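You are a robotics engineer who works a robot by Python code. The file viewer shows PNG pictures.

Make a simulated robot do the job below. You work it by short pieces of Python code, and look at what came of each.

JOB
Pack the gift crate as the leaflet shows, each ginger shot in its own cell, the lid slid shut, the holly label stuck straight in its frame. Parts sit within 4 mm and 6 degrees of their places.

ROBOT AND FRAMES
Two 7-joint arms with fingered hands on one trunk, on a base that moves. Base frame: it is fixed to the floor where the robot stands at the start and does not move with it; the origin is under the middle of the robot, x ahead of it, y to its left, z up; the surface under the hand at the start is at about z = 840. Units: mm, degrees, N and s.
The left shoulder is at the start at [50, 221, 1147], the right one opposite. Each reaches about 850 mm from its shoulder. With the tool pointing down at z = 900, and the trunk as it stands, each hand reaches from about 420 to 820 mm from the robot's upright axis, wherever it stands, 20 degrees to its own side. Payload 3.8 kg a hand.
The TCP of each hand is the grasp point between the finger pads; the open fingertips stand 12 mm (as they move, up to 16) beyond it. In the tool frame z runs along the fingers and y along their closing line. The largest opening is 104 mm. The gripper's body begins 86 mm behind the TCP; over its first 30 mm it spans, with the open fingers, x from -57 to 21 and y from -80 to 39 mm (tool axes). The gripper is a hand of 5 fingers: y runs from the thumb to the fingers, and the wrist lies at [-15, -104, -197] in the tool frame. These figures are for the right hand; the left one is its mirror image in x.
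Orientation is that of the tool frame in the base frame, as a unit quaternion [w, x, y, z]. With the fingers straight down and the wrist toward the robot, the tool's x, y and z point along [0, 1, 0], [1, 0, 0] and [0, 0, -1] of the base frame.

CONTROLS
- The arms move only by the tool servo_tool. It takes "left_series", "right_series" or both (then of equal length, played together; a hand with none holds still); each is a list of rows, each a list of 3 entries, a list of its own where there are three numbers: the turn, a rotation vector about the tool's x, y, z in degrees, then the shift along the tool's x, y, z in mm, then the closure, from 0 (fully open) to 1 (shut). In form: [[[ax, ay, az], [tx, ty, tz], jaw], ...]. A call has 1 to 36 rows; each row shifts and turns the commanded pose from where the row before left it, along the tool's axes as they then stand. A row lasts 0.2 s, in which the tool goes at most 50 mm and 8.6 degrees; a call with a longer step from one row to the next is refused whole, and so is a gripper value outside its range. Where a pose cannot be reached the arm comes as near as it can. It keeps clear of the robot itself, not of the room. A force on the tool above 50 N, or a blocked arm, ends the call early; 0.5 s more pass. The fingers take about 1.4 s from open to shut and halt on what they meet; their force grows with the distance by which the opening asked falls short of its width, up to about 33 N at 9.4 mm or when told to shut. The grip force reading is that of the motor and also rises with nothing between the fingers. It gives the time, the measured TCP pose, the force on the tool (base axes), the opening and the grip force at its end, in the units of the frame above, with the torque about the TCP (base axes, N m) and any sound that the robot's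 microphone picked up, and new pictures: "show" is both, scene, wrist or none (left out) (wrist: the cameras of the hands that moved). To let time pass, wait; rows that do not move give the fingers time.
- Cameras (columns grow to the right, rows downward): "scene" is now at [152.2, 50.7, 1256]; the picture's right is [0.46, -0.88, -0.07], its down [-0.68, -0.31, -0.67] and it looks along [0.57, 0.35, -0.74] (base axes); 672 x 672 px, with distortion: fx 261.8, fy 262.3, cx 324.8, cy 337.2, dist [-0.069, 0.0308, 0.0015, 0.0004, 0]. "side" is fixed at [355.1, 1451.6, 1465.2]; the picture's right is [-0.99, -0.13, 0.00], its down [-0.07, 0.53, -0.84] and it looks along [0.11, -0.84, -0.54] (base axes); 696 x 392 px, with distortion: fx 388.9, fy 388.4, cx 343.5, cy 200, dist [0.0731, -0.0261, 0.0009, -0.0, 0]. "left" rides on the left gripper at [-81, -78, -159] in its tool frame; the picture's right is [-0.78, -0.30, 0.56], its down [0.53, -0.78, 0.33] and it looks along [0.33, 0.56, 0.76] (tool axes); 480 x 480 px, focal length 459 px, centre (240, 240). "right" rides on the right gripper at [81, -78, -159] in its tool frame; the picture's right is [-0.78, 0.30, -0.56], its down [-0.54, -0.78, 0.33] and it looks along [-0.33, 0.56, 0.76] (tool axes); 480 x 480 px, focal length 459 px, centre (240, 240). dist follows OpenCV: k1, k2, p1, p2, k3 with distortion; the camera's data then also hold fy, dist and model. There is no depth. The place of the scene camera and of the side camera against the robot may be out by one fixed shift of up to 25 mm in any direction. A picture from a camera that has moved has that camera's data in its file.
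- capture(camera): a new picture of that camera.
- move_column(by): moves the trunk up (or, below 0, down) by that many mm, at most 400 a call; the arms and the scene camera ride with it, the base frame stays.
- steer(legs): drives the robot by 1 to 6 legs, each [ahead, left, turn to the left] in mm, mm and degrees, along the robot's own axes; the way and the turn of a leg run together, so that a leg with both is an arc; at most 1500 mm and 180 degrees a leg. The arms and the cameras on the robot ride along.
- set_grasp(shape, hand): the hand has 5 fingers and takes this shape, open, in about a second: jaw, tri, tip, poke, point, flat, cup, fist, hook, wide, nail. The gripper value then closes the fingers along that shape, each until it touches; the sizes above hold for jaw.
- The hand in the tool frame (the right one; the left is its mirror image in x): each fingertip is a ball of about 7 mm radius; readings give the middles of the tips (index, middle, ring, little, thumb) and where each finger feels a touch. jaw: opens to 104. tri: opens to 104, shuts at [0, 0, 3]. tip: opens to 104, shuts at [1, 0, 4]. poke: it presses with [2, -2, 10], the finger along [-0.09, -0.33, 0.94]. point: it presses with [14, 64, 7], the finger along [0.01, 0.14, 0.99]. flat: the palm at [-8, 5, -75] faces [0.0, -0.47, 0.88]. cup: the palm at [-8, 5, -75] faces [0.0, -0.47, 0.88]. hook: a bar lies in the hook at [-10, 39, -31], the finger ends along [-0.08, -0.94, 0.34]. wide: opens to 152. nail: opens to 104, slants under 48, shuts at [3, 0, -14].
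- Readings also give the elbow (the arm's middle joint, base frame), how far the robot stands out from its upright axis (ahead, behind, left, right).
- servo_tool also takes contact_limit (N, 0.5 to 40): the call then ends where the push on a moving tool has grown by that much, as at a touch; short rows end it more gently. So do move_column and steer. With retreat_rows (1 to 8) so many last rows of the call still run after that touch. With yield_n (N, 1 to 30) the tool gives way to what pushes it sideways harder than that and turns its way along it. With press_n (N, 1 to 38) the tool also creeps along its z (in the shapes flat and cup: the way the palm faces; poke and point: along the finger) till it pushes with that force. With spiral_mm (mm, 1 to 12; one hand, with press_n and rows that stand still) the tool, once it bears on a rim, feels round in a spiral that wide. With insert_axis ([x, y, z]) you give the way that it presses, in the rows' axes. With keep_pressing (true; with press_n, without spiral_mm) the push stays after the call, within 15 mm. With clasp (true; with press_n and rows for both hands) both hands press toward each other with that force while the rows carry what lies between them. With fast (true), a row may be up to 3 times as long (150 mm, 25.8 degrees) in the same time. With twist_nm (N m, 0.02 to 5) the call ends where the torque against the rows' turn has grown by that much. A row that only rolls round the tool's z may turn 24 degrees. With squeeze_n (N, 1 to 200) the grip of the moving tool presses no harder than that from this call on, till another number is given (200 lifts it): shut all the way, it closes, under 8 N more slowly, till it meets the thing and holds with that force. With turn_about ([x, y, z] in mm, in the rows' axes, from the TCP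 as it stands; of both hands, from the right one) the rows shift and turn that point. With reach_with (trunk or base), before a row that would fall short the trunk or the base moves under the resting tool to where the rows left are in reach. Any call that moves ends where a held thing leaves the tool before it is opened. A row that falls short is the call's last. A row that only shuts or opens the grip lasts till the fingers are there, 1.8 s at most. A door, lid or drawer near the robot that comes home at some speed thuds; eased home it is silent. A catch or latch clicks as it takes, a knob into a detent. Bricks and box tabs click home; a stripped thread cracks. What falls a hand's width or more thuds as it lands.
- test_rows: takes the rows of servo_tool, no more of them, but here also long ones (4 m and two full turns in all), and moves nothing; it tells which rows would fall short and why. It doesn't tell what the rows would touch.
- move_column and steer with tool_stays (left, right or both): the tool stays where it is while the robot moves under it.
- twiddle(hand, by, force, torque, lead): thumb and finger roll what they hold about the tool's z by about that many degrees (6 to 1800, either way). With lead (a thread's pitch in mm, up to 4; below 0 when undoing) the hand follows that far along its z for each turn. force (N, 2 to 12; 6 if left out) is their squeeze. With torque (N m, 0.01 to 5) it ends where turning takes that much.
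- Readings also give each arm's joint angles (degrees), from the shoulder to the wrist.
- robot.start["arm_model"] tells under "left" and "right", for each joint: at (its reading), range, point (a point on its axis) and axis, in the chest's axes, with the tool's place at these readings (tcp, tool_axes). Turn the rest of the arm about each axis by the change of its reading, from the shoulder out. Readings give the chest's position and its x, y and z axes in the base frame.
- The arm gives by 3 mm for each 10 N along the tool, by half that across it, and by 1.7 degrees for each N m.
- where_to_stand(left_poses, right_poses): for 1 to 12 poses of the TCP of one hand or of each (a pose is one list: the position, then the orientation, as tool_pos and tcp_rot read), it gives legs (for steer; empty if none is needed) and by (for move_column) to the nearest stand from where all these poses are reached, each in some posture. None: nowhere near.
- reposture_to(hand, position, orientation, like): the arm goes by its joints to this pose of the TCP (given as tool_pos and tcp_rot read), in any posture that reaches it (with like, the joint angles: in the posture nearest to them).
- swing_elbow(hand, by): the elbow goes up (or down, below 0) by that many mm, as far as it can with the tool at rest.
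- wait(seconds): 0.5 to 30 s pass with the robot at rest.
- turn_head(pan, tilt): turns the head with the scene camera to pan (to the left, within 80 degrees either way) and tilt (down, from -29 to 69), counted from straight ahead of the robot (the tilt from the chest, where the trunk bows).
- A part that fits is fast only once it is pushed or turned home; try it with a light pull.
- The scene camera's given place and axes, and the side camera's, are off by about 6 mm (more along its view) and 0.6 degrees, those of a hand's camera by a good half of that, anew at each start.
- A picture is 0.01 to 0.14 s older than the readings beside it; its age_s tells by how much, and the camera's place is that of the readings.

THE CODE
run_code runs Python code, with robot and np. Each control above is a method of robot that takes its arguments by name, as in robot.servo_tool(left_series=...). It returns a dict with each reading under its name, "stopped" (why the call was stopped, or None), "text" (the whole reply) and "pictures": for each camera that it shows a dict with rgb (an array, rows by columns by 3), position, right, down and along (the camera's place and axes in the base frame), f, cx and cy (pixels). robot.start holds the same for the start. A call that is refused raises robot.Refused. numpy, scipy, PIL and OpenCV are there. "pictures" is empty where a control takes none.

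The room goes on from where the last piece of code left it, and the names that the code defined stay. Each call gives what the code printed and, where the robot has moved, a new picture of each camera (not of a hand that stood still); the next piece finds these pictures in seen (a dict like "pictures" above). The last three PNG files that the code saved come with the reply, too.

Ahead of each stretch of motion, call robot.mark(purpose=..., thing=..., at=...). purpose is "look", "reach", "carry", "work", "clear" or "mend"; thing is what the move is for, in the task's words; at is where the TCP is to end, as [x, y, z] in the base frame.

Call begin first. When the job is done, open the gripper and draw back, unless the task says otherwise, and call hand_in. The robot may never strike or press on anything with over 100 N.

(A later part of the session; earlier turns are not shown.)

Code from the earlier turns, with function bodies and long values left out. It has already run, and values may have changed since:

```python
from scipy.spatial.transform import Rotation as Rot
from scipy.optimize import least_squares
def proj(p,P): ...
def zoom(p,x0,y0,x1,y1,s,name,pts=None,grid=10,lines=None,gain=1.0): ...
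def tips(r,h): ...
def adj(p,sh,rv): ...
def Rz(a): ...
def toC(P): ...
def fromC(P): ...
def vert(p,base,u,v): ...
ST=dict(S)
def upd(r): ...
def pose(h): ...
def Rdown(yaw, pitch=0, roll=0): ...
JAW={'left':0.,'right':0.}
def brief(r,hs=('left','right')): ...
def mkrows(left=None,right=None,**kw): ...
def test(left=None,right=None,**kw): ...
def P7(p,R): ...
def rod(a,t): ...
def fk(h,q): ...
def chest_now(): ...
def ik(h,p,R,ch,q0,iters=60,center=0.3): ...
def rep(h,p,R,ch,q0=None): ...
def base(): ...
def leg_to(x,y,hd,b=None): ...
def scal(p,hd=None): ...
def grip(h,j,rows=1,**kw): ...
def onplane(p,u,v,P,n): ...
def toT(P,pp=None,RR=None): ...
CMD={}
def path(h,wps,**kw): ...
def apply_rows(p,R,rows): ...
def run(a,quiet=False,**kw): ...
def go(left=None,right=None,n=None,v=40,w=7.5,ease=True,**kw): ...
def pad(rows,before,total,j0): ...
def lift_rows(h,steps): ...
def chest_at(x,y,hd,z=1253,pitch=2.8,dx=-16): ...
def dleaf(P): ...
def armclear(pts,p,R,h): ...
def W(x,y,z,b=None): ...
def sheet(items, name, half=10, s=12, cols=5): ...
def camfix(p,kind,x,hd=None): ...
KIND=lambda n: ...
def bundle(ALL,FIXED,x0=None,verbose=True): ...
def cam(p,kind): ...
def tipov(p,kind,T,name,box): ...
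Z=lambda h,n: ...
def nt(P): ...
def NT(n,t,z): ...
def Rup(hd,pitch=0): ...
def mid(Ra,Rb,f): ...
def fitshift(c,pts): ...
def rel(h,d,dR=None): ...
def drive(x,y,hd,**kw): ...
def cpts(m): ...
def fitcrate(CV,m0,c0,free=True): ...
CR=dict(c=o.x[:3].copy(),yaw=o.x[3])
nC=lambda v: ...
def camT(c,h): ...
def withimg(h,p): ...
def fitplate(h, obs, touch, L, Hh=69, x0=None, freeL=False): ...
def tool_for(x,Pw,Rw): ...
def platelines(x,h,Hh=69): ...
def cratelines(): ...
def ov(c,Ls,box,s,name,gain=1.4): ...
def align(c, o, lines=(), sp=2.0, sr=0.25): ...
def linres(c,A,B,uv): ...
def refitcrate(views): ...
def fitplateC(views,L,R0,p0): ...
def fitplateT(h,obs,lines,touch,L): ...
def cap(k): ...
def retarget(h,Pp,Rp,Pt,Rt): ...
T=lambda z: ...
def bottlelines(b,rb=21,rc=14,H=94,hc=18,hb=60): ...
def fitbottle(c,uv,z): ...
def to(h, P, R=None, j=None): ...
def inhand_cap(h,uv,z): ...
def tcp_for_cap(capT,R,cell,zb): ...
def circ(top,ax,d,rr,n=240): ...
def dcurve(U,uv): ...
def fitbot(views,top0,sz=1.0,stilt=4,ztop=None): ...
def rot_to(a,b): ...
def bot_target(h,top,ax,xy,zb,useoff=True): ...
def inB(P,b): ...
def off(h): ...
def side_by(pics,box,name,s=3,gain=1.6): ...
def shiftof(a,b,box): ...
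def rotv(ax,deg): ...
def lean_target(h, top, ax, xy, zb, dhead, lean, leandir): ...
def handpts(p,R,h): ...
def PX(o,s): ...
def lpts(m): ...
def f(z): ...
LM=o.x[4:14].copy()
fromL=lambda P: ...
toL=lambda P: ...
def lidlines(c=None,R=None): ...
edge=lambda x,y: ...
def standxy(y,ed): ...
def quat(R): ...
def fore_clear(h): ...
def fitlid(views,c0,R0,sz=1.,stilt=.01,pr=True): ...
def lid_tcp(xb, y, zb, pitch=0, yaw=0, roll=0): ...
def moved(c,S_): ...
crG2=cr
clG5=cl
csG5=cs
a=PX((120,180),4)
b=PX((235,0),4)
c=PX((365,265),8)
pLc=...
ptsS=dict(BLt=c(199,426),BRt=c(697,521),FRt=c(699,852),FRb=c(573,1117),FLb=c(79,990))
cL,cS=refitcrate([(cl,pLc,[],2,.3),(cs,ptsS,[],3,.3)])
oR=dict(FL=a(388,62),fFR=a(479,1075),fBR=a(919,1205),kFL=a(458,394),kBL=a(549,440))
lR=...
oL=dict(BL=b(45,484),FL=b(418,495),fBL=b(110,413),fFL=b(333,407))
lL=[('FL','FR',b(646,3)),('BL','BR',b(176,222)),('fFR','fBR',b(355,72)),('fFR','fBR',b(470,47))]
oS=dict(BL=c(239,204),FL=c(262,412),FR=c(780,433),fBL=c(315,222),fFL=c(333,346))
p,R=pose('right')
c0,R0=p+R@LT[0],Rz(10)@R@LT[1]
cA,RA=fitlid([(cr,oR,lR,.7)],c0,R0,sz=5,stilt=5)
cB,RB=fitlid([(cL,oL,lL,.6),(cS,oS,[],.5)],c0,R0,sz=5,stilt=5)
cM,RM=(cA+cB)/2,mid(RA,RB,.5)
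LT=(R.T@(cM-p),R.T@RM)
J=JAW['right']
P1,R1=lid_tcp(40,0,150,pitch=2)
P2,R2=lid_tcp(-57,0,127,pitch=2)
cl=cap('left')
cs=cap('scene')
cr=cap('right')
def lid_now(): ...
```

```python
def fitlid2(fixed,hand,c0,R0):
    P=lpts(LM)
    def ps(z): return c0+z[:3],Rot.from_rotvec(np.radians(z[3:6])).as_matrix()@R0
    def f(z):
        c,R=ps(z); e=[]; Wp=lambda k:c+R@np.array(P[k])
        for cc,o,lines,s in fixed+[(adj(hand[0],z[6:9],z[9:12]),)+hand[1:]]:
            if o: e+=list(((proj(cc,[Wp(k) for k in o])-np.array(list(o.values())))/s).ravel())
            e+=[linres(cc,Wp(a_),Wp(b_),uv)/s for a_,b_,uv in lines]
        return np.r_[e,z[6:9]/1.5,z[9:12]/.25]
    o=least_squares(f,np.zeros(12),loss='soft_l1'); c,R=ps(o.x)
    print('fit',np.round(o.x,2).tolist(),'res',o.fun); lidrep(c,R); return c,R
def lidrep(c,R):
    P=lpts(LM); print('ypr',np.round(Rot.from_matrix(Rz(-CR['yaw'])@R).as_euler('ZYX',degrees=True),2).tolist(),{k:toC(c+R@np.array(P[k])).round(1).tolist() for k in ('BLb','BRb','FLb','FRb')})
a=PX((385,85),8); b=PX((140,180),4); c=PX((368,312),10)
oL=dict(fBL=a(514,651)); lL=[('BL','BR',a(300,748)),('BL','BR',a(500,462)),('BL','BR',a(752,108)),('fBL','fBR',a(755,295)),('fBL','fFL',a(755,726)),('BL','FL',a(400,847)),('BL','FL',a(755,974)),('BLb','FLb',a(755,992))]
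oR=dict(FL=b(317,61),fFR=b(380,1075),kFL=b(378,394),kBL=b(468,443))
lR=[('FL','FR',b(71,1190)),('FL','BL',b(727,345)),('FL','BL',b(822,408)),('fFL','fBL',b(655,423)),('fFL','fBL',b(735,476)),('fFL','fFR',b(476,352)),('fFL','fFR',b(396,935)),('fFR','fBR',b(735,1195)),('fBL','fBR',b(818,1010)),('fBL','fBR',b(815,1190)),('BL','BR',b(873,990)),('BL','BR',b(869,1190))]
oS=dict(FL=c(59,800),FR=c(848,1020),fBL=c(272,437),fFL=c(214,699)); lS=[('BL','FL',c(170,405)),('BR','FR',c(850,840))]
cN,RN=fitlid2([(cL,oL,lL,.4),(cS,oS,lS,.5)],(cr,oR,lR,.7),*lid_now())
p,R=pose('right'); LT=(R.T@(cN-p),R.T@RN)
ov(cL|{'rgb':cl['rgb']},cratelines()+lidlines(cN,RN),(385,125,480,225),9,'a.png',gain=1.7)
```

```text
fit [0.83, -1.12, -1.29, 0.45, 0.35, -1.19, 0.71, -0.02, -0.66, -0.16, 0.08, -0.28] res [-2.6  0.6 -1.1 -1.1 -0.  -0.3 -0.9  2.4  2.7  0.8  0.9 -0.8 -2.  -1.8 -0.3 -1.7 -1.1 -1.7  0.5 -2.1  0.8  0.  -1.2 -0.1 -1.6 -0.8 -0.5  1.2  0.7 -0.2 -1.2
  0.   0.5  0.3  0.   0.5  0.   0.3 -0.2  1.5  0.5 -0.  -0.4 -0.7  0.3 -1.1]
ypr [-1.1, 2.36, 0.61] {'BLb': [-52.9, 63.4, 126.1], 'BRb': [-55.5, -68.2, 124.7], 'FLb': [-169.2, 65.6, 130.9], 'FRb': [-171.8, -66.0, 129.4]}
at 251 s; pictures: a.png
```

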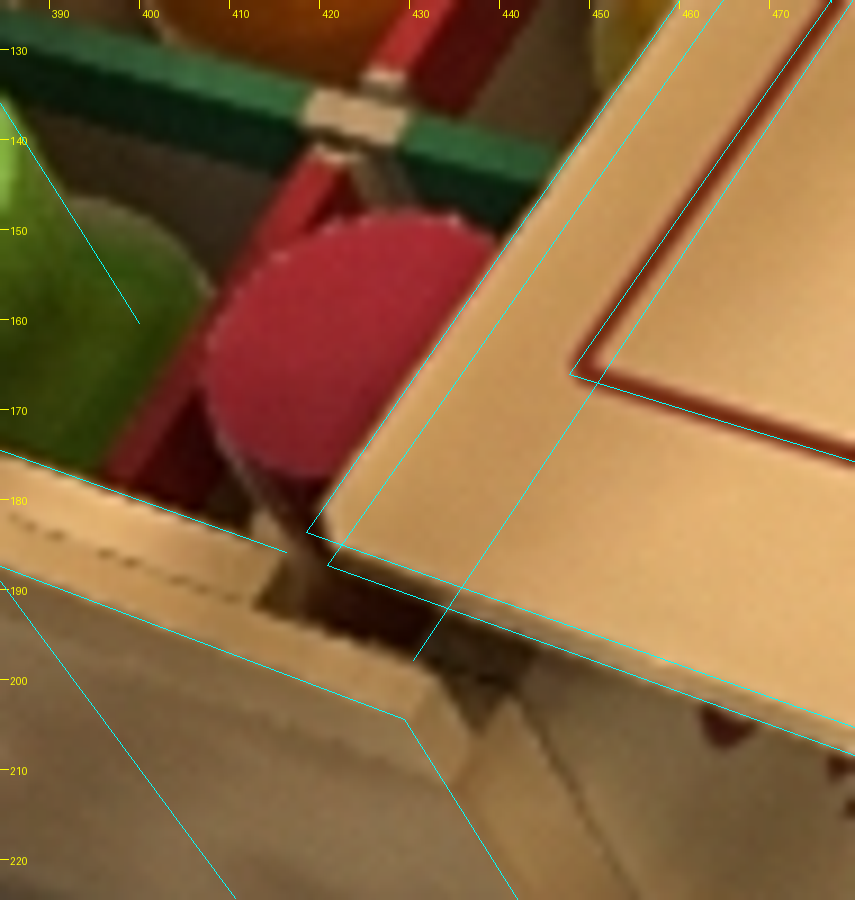

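```python
def lid_cmd(*a_,**k):
    P,Rt=lid_tcp(*a_,**k); p,R=pose('right'); pc,Rc_=CMD.get('right',(p,R)); return P+(pc-p),Rt@R.T@Rc_,JAW['right']
r=go(right=[lid_cmd(-63,0,122,pitch=1.8),lid_cmd(-63,0,108,pitch=1.5)],v=5,w=1.5,contact_limit=2.5)
cl=cap('left'); cs=cap('scene'); cr=cap('right'); lidrep(*lid_now())
zoom(cl,385,85,480,235,8,'a.png',gain=1.7,grid=5); zoom(cr,140,180,400,480,4,'b.png',gain=1.8); zoom(cs,364,322,460,432,10,'c.png',gain=1.4,grid=5)
print(shiftof(clG5,cl,(305,30,420,170)),shiftof(csG5,cs,(325,395,366,422)))
```

```text
t 252.0 stopped None base [-61.0, -91.3, 1.9] chest [-77.2, -91.8, 1254.1]
right [312.9, -47.1, 971.6] yaw 92.9 z [0.094, 0.096, -0.991] F [0.1, 0.2, -0.5] w 22.6 g 10.7 q [53.1, 37.4, -63.5, 114.7, 75.3, -61.5, -27.9] el [169.8, -460.3, 1103.3]
   right_touch [[9.2, 18.3, 5.0], [-4.3, 17.7, 0.5], None, None, [0.4, -14.3, 2.9]]
   right joints allow a turn about the tool's z of [110.0, -170.0]
ypr [-0.17, 1.52, -0.26] {'BLb': [-66.5, 64.3, 107.0], 'BRb': [-66.9, -67.3, 107.6], 'FLb': [-182.9, 64.6, 110.1], 'FRb': [-183.3, -67.0, 110.7]}
([0.07, 0.16], 0.698) ([-0.14, 0.06], 0.986)
at 252 s; pictures: scene, right, side, a.png, b.png, c.png
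```

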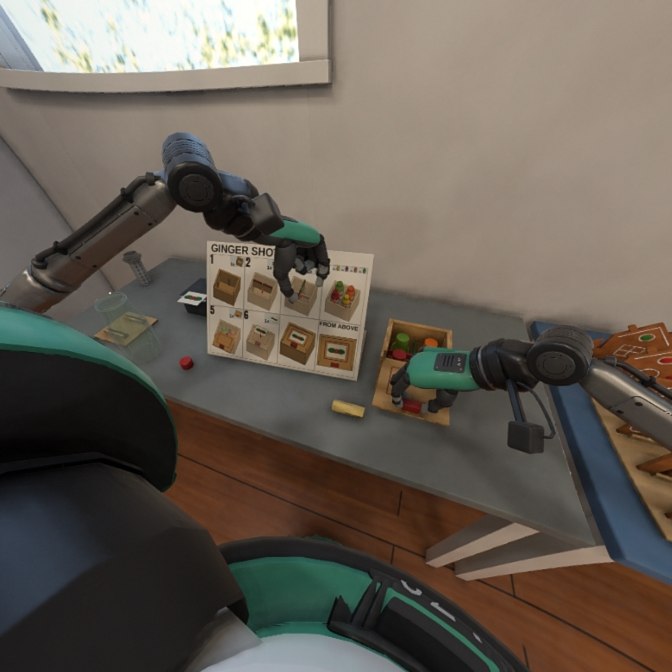

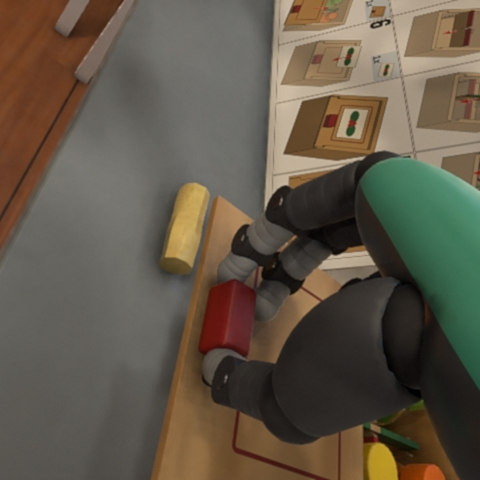

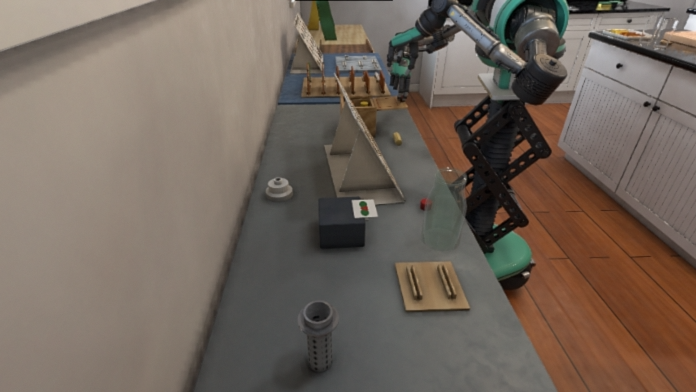

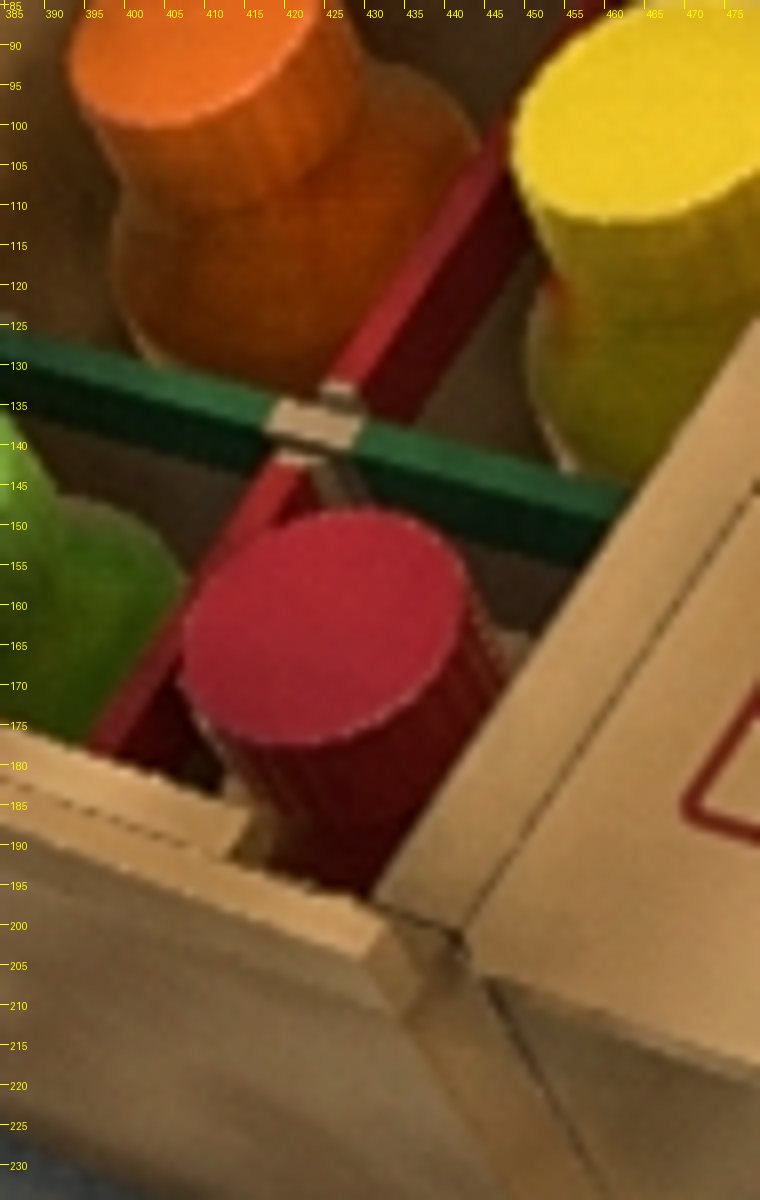

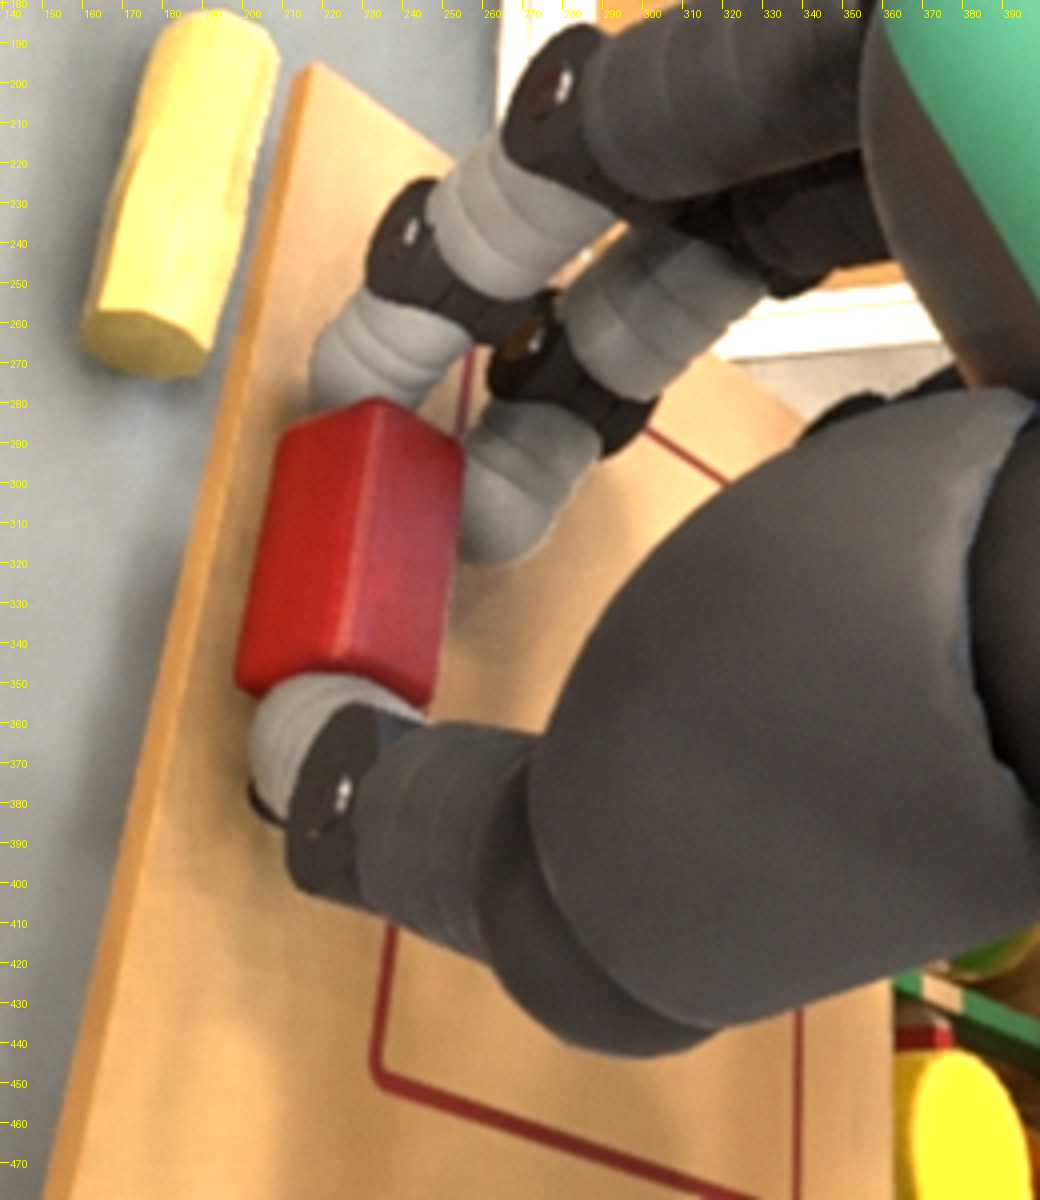

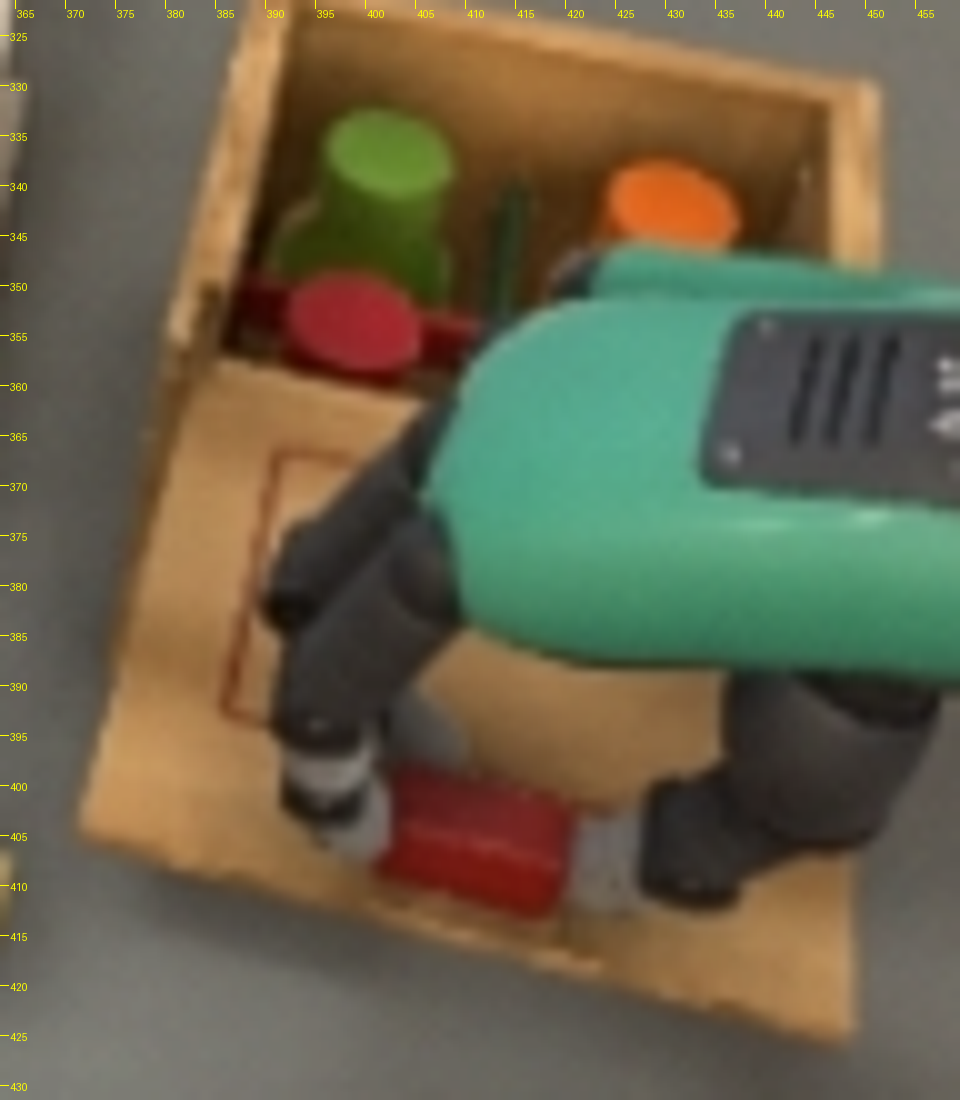

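```python
a=PX((385,85),8); b=PX((140,180),4); c=PX((364,322),10)
oL=dict(fBL=a(685,812)); lL=[('BL','BR',a(470,922)),('BL','BR',a(600,724)),('BL','BR',a(755,495)),('fBL','fBR',a(755,698)),('fBL','fFL',a(755,836)),('BL','FL',a(520,980)),('BL','FL',a(755,1060)),('BLb','FLb',a(755,1075))]
oR=dict(FL=b(317,61),fFR=b(374,1075),kFL=b(379,394),kBL=b(469,443))
lR=[('FL','FR',b(72,1190)),('FL','BL',b(717,353)),('FL','BL',b(805,415)),('fFL','fBL',b(648,430)),('fFL','fBL',b(724,482)),('fFL','fFR',b(470,352)),('fFL','fFR',b(391,935)),('fFR','fBR',b(715,1195)),('fBL','fBR',b(799,1015)),('fBL','fBR',b(797,1190)),('BL','BR',b(892,990)),('BL','BR',b(894,1190))]
lR=lR[:-2]
oS=dict(FL=c(78,825),FR=c(857,1030),fBL=c(280,452),fFL=c(227,713)); lS=[('BR','FR',c(856,860))]
cN,RN=fitlid2([(cL,oL,lL,.4),(cS,oS,lS,.5)],(cr,oR,lR,.7),*lid_now())
p,R=pose('right'); LT=(R.T@(cN-p),R.T@RN)
ov(cL|{'rgb':cl['rgb']},cratelines()+lidlines(cN,RN),(400,135,480,235),10,'a.png',gain=1.7)
```

```text
fit [1.11, -0.04, -0.95, -0.46, 1.75, 0.04, 1.02, 0.98, -1.8, 0.01, 0.03, -0.21] res [-1.   0.1 -0.6 -0.9 -0.1 -0.7  0.5  1.3  0.7 -1.1  1.2 -1.3 -0.9 -1.9  0.5 -2.3 -0.3 -1.  -1.   0.5 -0.  -0.7 -0.1 -1.  -0.6 -1.   1.8  0.7 -0.1 -0.8  0.1
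  0.3  0.6  0.1  0.7  0.4  0.2  0.7  0.7 -1.2  0.   0.1 -0.8]
ypr [-0.14, 3.32, -0.39] {'BLb': [-65.7, 64.0, 104.1], 'BRb': [-66.0, -67.6, 105.0], 'FLb': [-181.9, 64.3, 110.8], 'FRb': [-182.2, -67.3, 111.7]}
at 252 s; pictures: a.png
```

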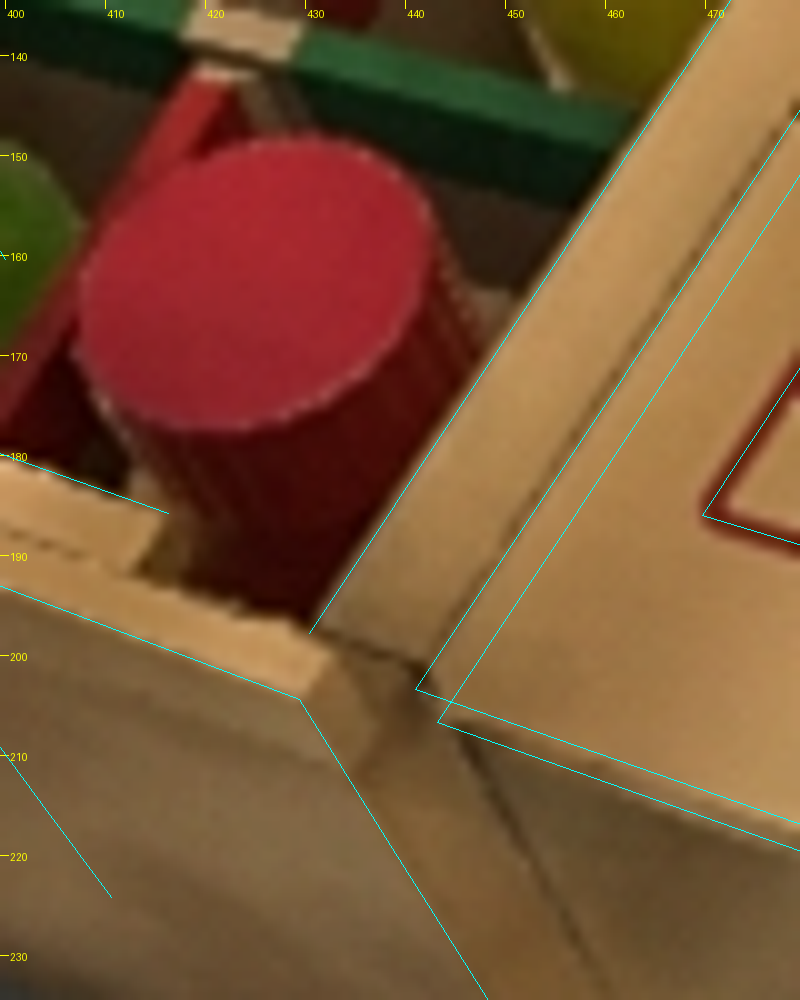

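```python
robot.mark(purpose='work',thing='lid',at=lid_tcp(53.3,0,105.7)[0].tolist())
r=go(right=[lid_cmd(-65,0,111.5,pitch=2),lid_cmd(-58,0,111,pitch=2),lid_cmd(-54,0,107.5,pitch=2)],v=4,w=1.5,ease=False,contact_limit=2.5)
cl=cap('left'); cs=cap('scene'); cr=cap('right'); lidrep(*lid_now())
zoom(cl,385,85,480,235,8,'a.png',gain=1.7,grid=5); zoom(cr,140,180,400,480,4,'b.png',gain=1.8); zoom(cs,364,322,460,432,10,'c.png',gain=1.4,grid=5)
print(shiftof(clG5,cl,(305,30,420,170)),shiftof(csG5,cs,(325,395,366,422)))
```

```text
t 253.3 stopped None base [-61.0, -91.3, 1.9] chest [-77.0, -91.9, 1252.7]
right [323.3, -42.9, 971.9] yaw 93.0 z [0.115, 0.108, -0.987] F [0.2, -0.3, -0.4] w 22.6 g 10.7 q [54.4, 36.9, -64.5, 113.4, 75.3, -59.9, -28.8] el [178.6, -460.0, 1105.8]
   right_touch [[9.0, 18.0, 4.1], [-4.2, 17.5, 1.4], None, None, [1.1, -13.6, 3.1]]
   right joints allow a turn about the tool's z of [110.0, -170.0]
ypr [-0.14, 1.97, 0.09] {'BLb': [-54.1, 66.4, 107.4], 'BRb': [-54.4, -65.2, 107.2], 'FLb': [-170.5, 66.7, 111.4], 'FRb': [-170.8, -64.9, 111.2]}
([0.11, -0.02], 0.693) ([-0.1, -0.25], 0.982)
at 253 s; pictures: scene, right, side, a.png, b.png, c.png
```

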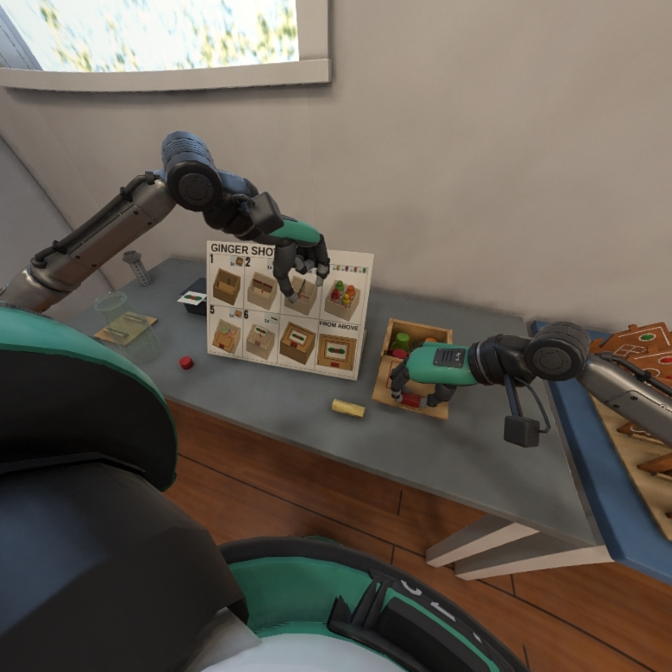

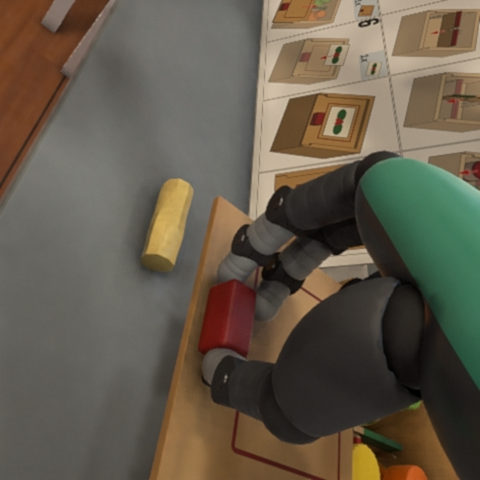

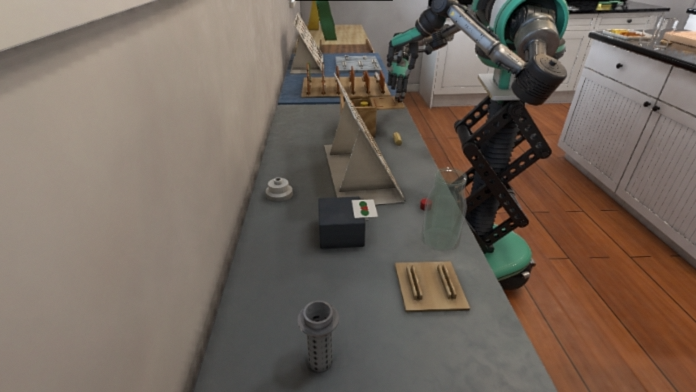

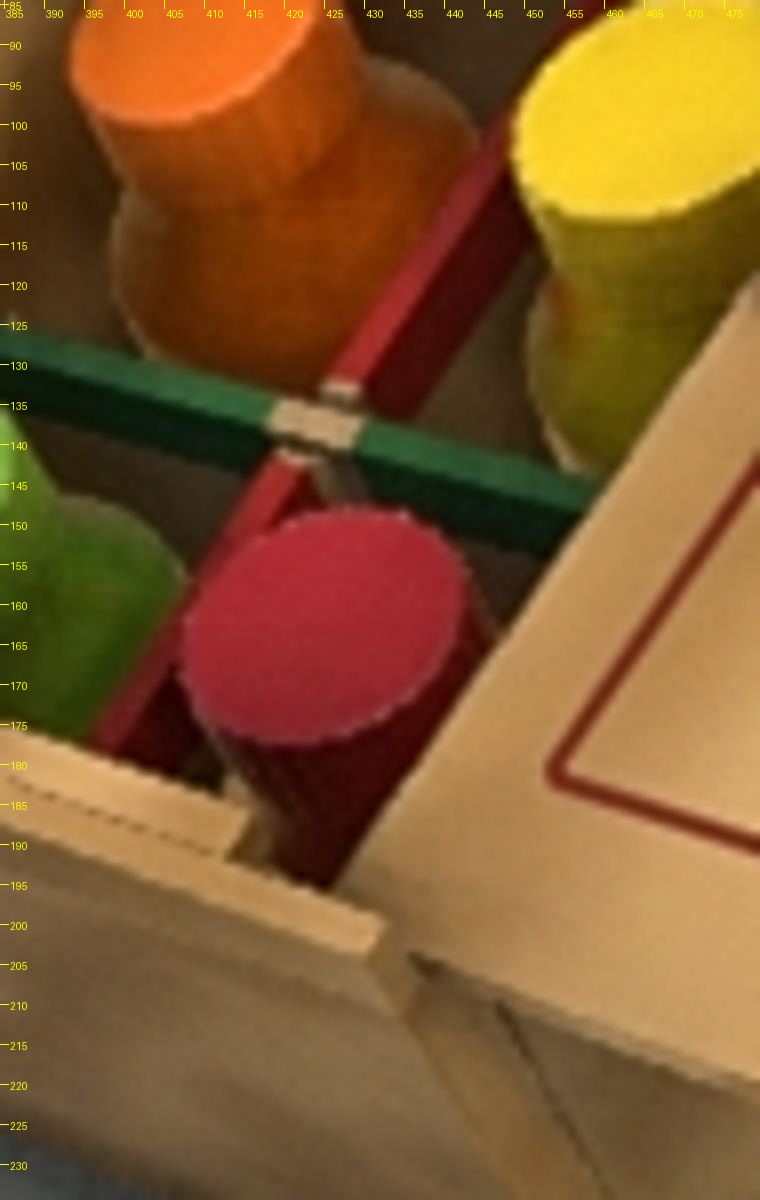

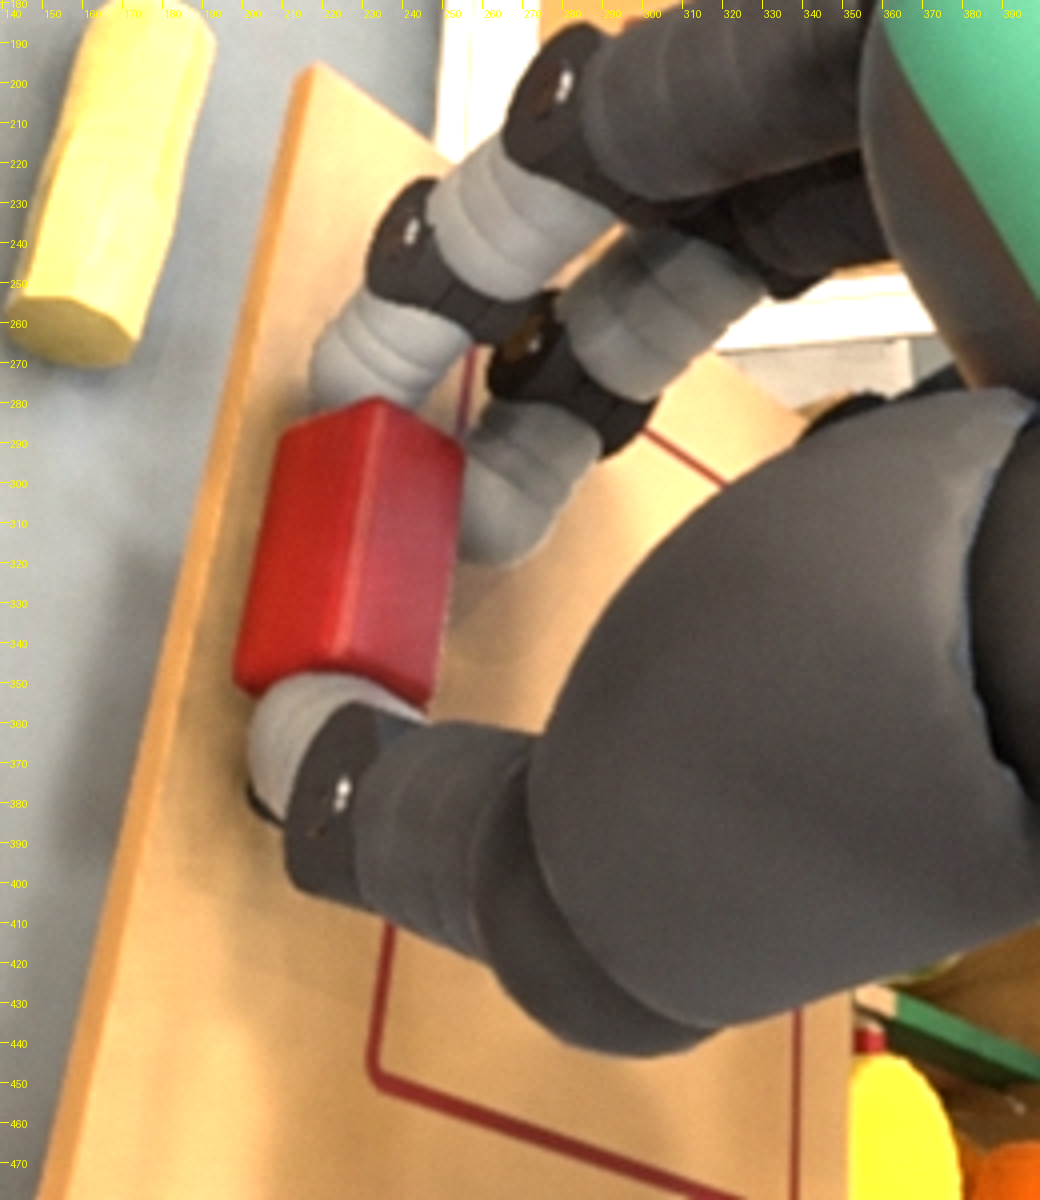

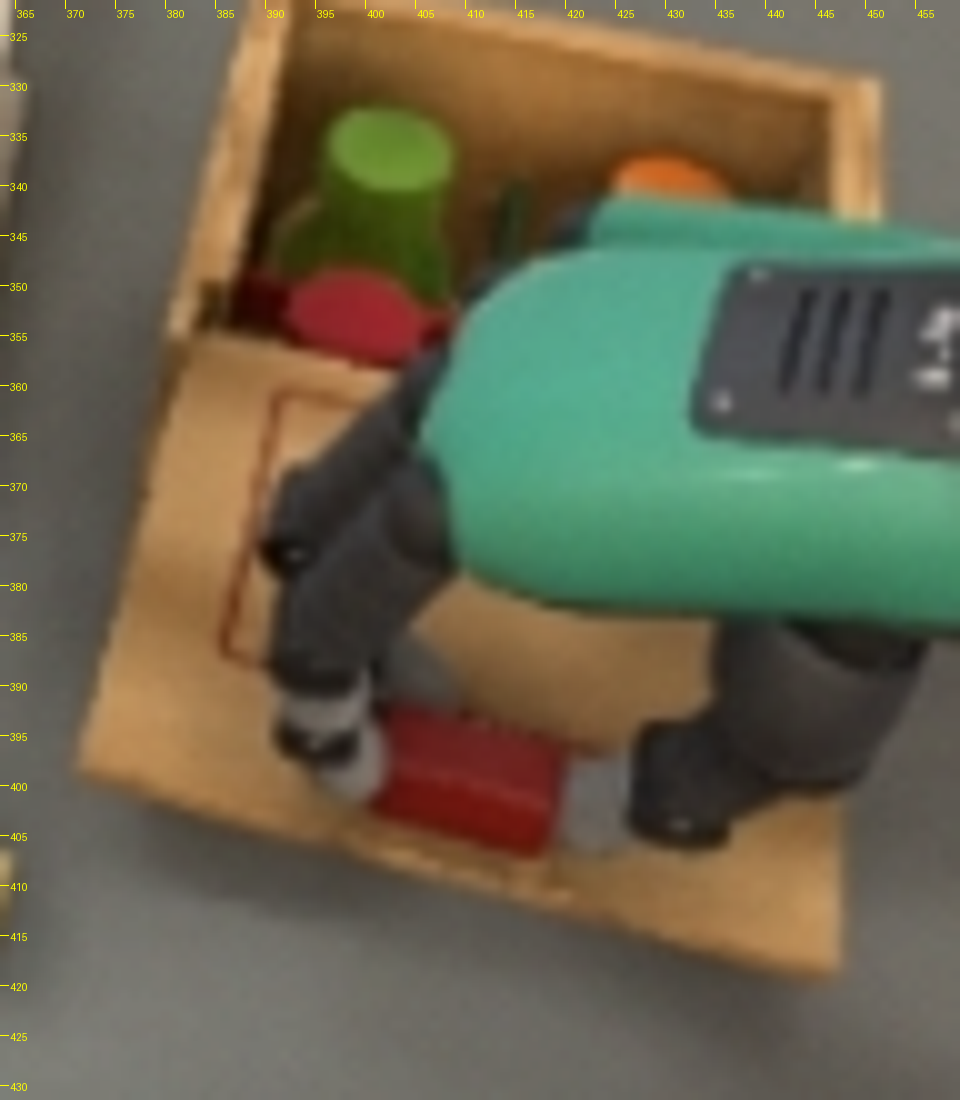

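```python
r=go(right=[lid_cmd(-51,0,104.8,pitch=1.7),lid_cmd(-40,0,104.8,pitch=1.2),lid_cmd(-20,0,105.2,pitch=.5)],v=4,w=1.5,ease=False,contact_limit=2.5)
cl=cap('left'); cs=cap('scene'); cr=cap('right'); lidrep(*lid_now())
ov(cL|{'rgb':cl['rgb']},cratelines()+lidlines(*lid_now()),(300,20,480,280),4.5,'a.png',gain=1.7); zoom(cr,140,180,480,480,3,'b.png',gain=1.8)
print(shiftof(clG5,cl,(305,30,400,170)),shiftof(csG5,cs,(325,395,366,422)))
```

```text
t 255.5 stopped None base [-61.0, -91.3, 1.9] chest [-77.0, -92.1, 1252.8]
right [358.8, -37.0, 967.2] yaw 93.4 z [0.138, 0.113, -0.984] F [-1.0, -1.8, -0.1] w 22.3 g 10.9 q [55.8, 33.4, -64.1, 105.9, 76.8, -59.5, -34.2] el [186.5, -441.7, 1103.8]
   right_touch [[9.4, 17.0, 4.6], [-3.9, 16.9, 1.1], None, None, [1.8, -14.2, 3.0]]
   right joints allow a turn about the tool's z of [130.0, -160.0]
ypr [0.14, 0.56, 0.07] {'BLb': [-17.9, 66.1, 105.2], 'BRb': [-17.6, -65.5, 105.1], 'FLb': [-134.3, 65.8, 106.4], 'FRb': [-134.0, -65.8, 106.2]}
([0.1, 0.23], 0.588) ([-0.02, -0.22], 0.992)
at 255 s; pictures: scene, right, side, a.png, b.png
```

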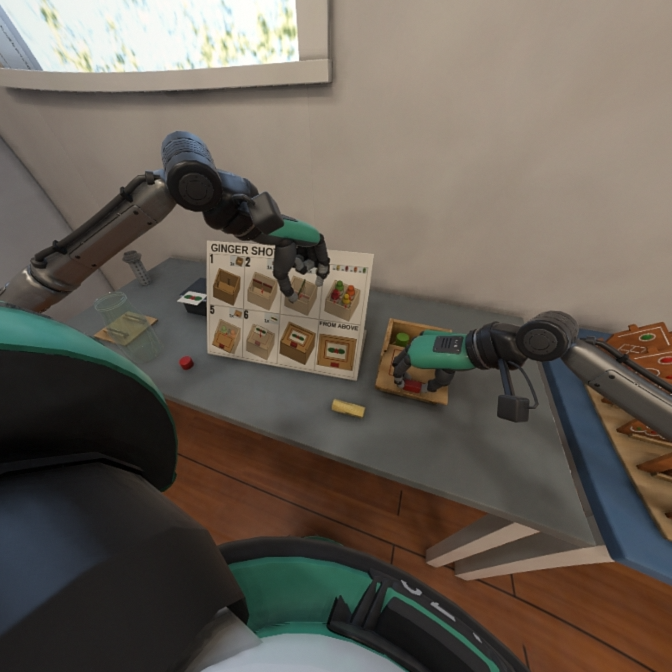

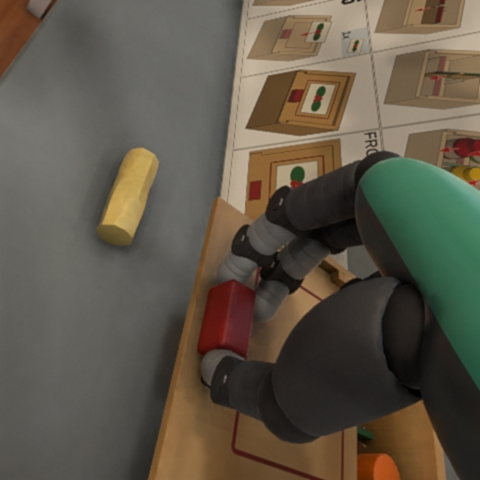

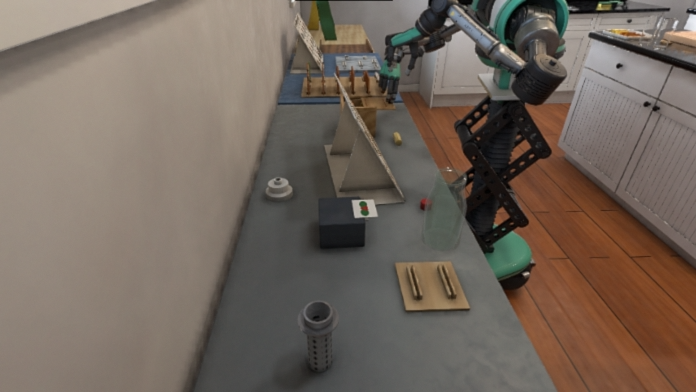

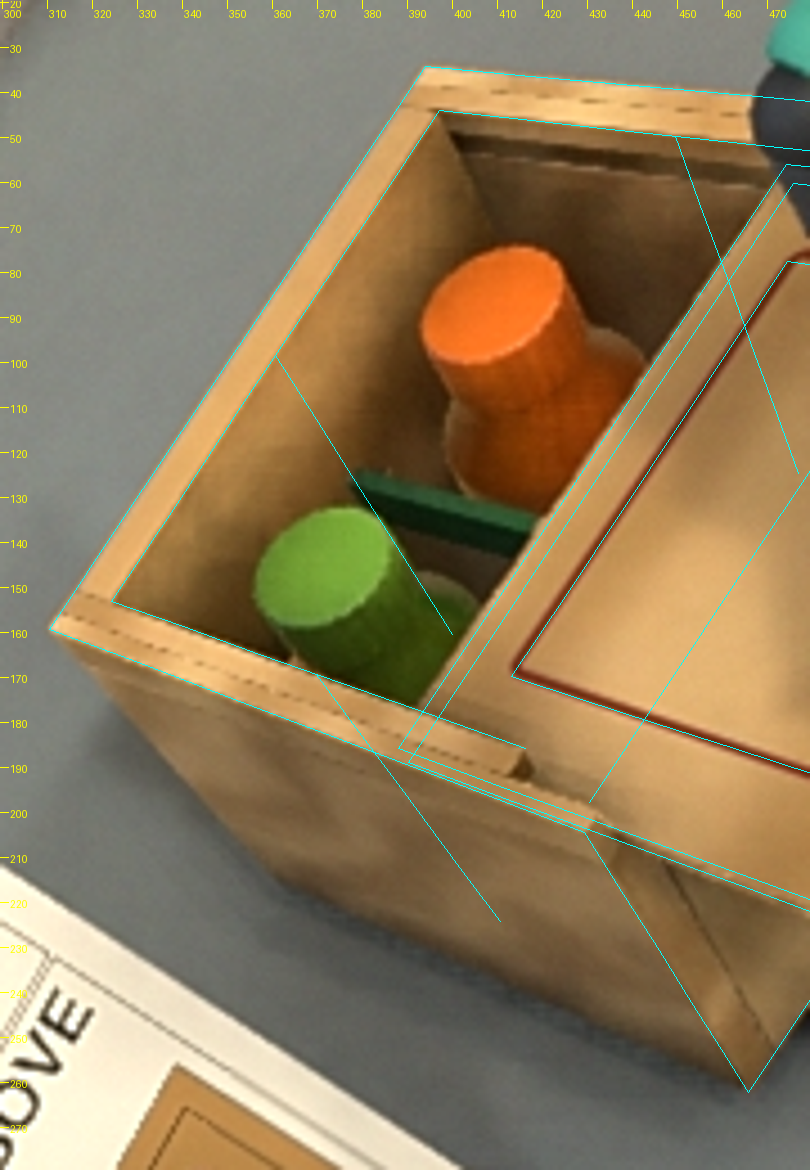

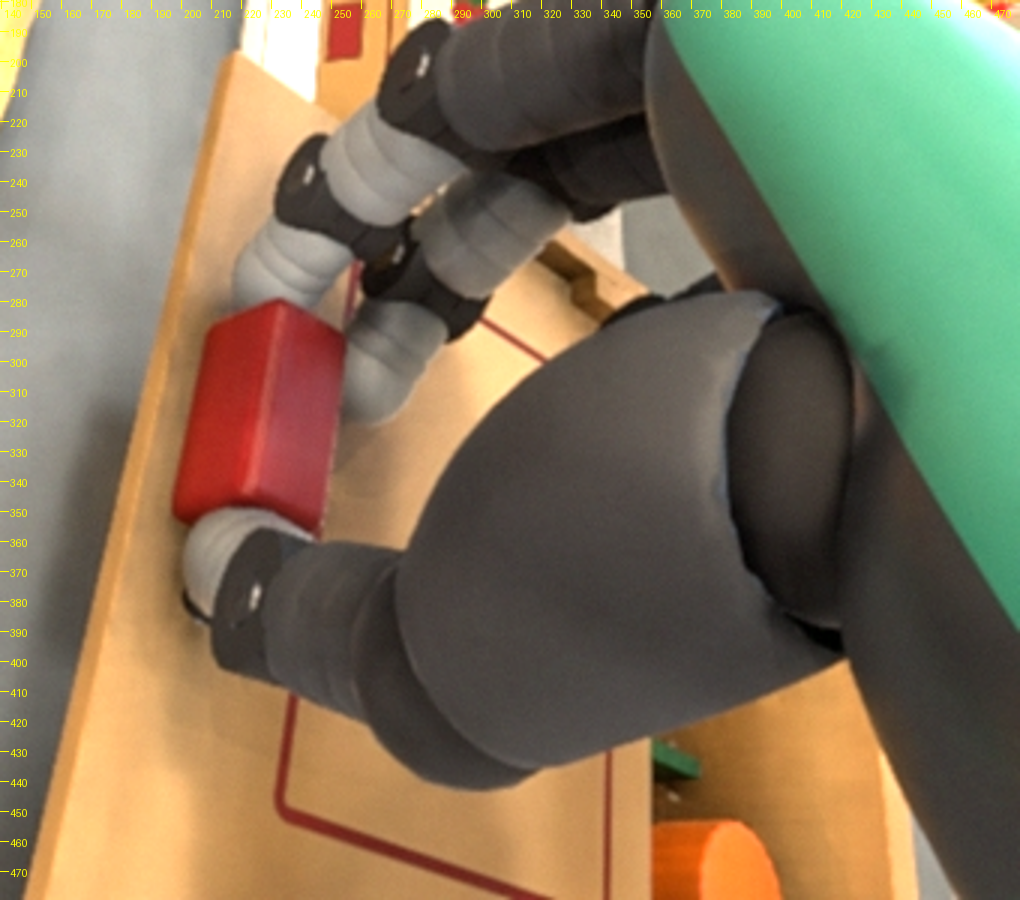

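```python
r=go(right=[lid_cmd(-10,-0.8,105.6,pitch=.3),lid_cmd(41,-1.0,105.8,pitch=.1)],v=5,w=1.5,ease=False,contact_limit=2.5)
cl=cap('left'); cs=cap('scene'); cr=cap('right'); lidrep(*lid_now())
ov(cL|{'rgb':cl['rgb']},cratelines()+lidlines(*lid_now()),(300,20,480,280),4.5,'a.png',gain=1.7)
print(shiftof(clG5,cl,(345,190,480,275)),shiftof(csG5,cs,(325,395,366,422)))
```

```text
t 258.4 stopped None base [-61.0, -91.3, 1.9] chest [-76.9, -91.9, 1252.8]
right [415.7, -26.1, 969.8] yaw 93.5 z [0.146, 0.117, -0.982] F [0.2, 0.1, 0.2] w 22.3 g 10.8 q [59.1, 26.5, -62.8, 91.7, 80.7, -60.8, -42.7] el [208.7, -412.2, 1111.7]
   right_touch [[8.2, 17.0, 3.7], [-4.2, 17.2, 1.5], None, None, [0.3, -13.9, 3.1]]
   right joints allow a turn about the tool's z of [140.0, -140.0]
ypr [0.14, 0.06, 0.23] {'BLb': [40.2, 66.3, 108.9], 'BRb': [40.5, -65.3, 108.4], 'FLb': [-76.2, 66.0, 109.1], 'FRb': [-75.9, -65.6, 108.5]}
([-0.03, -0.19], 0.948) ([0.05, -0.19], 0.995)
at 258 s; pictures: scene, right, side, a.png
```

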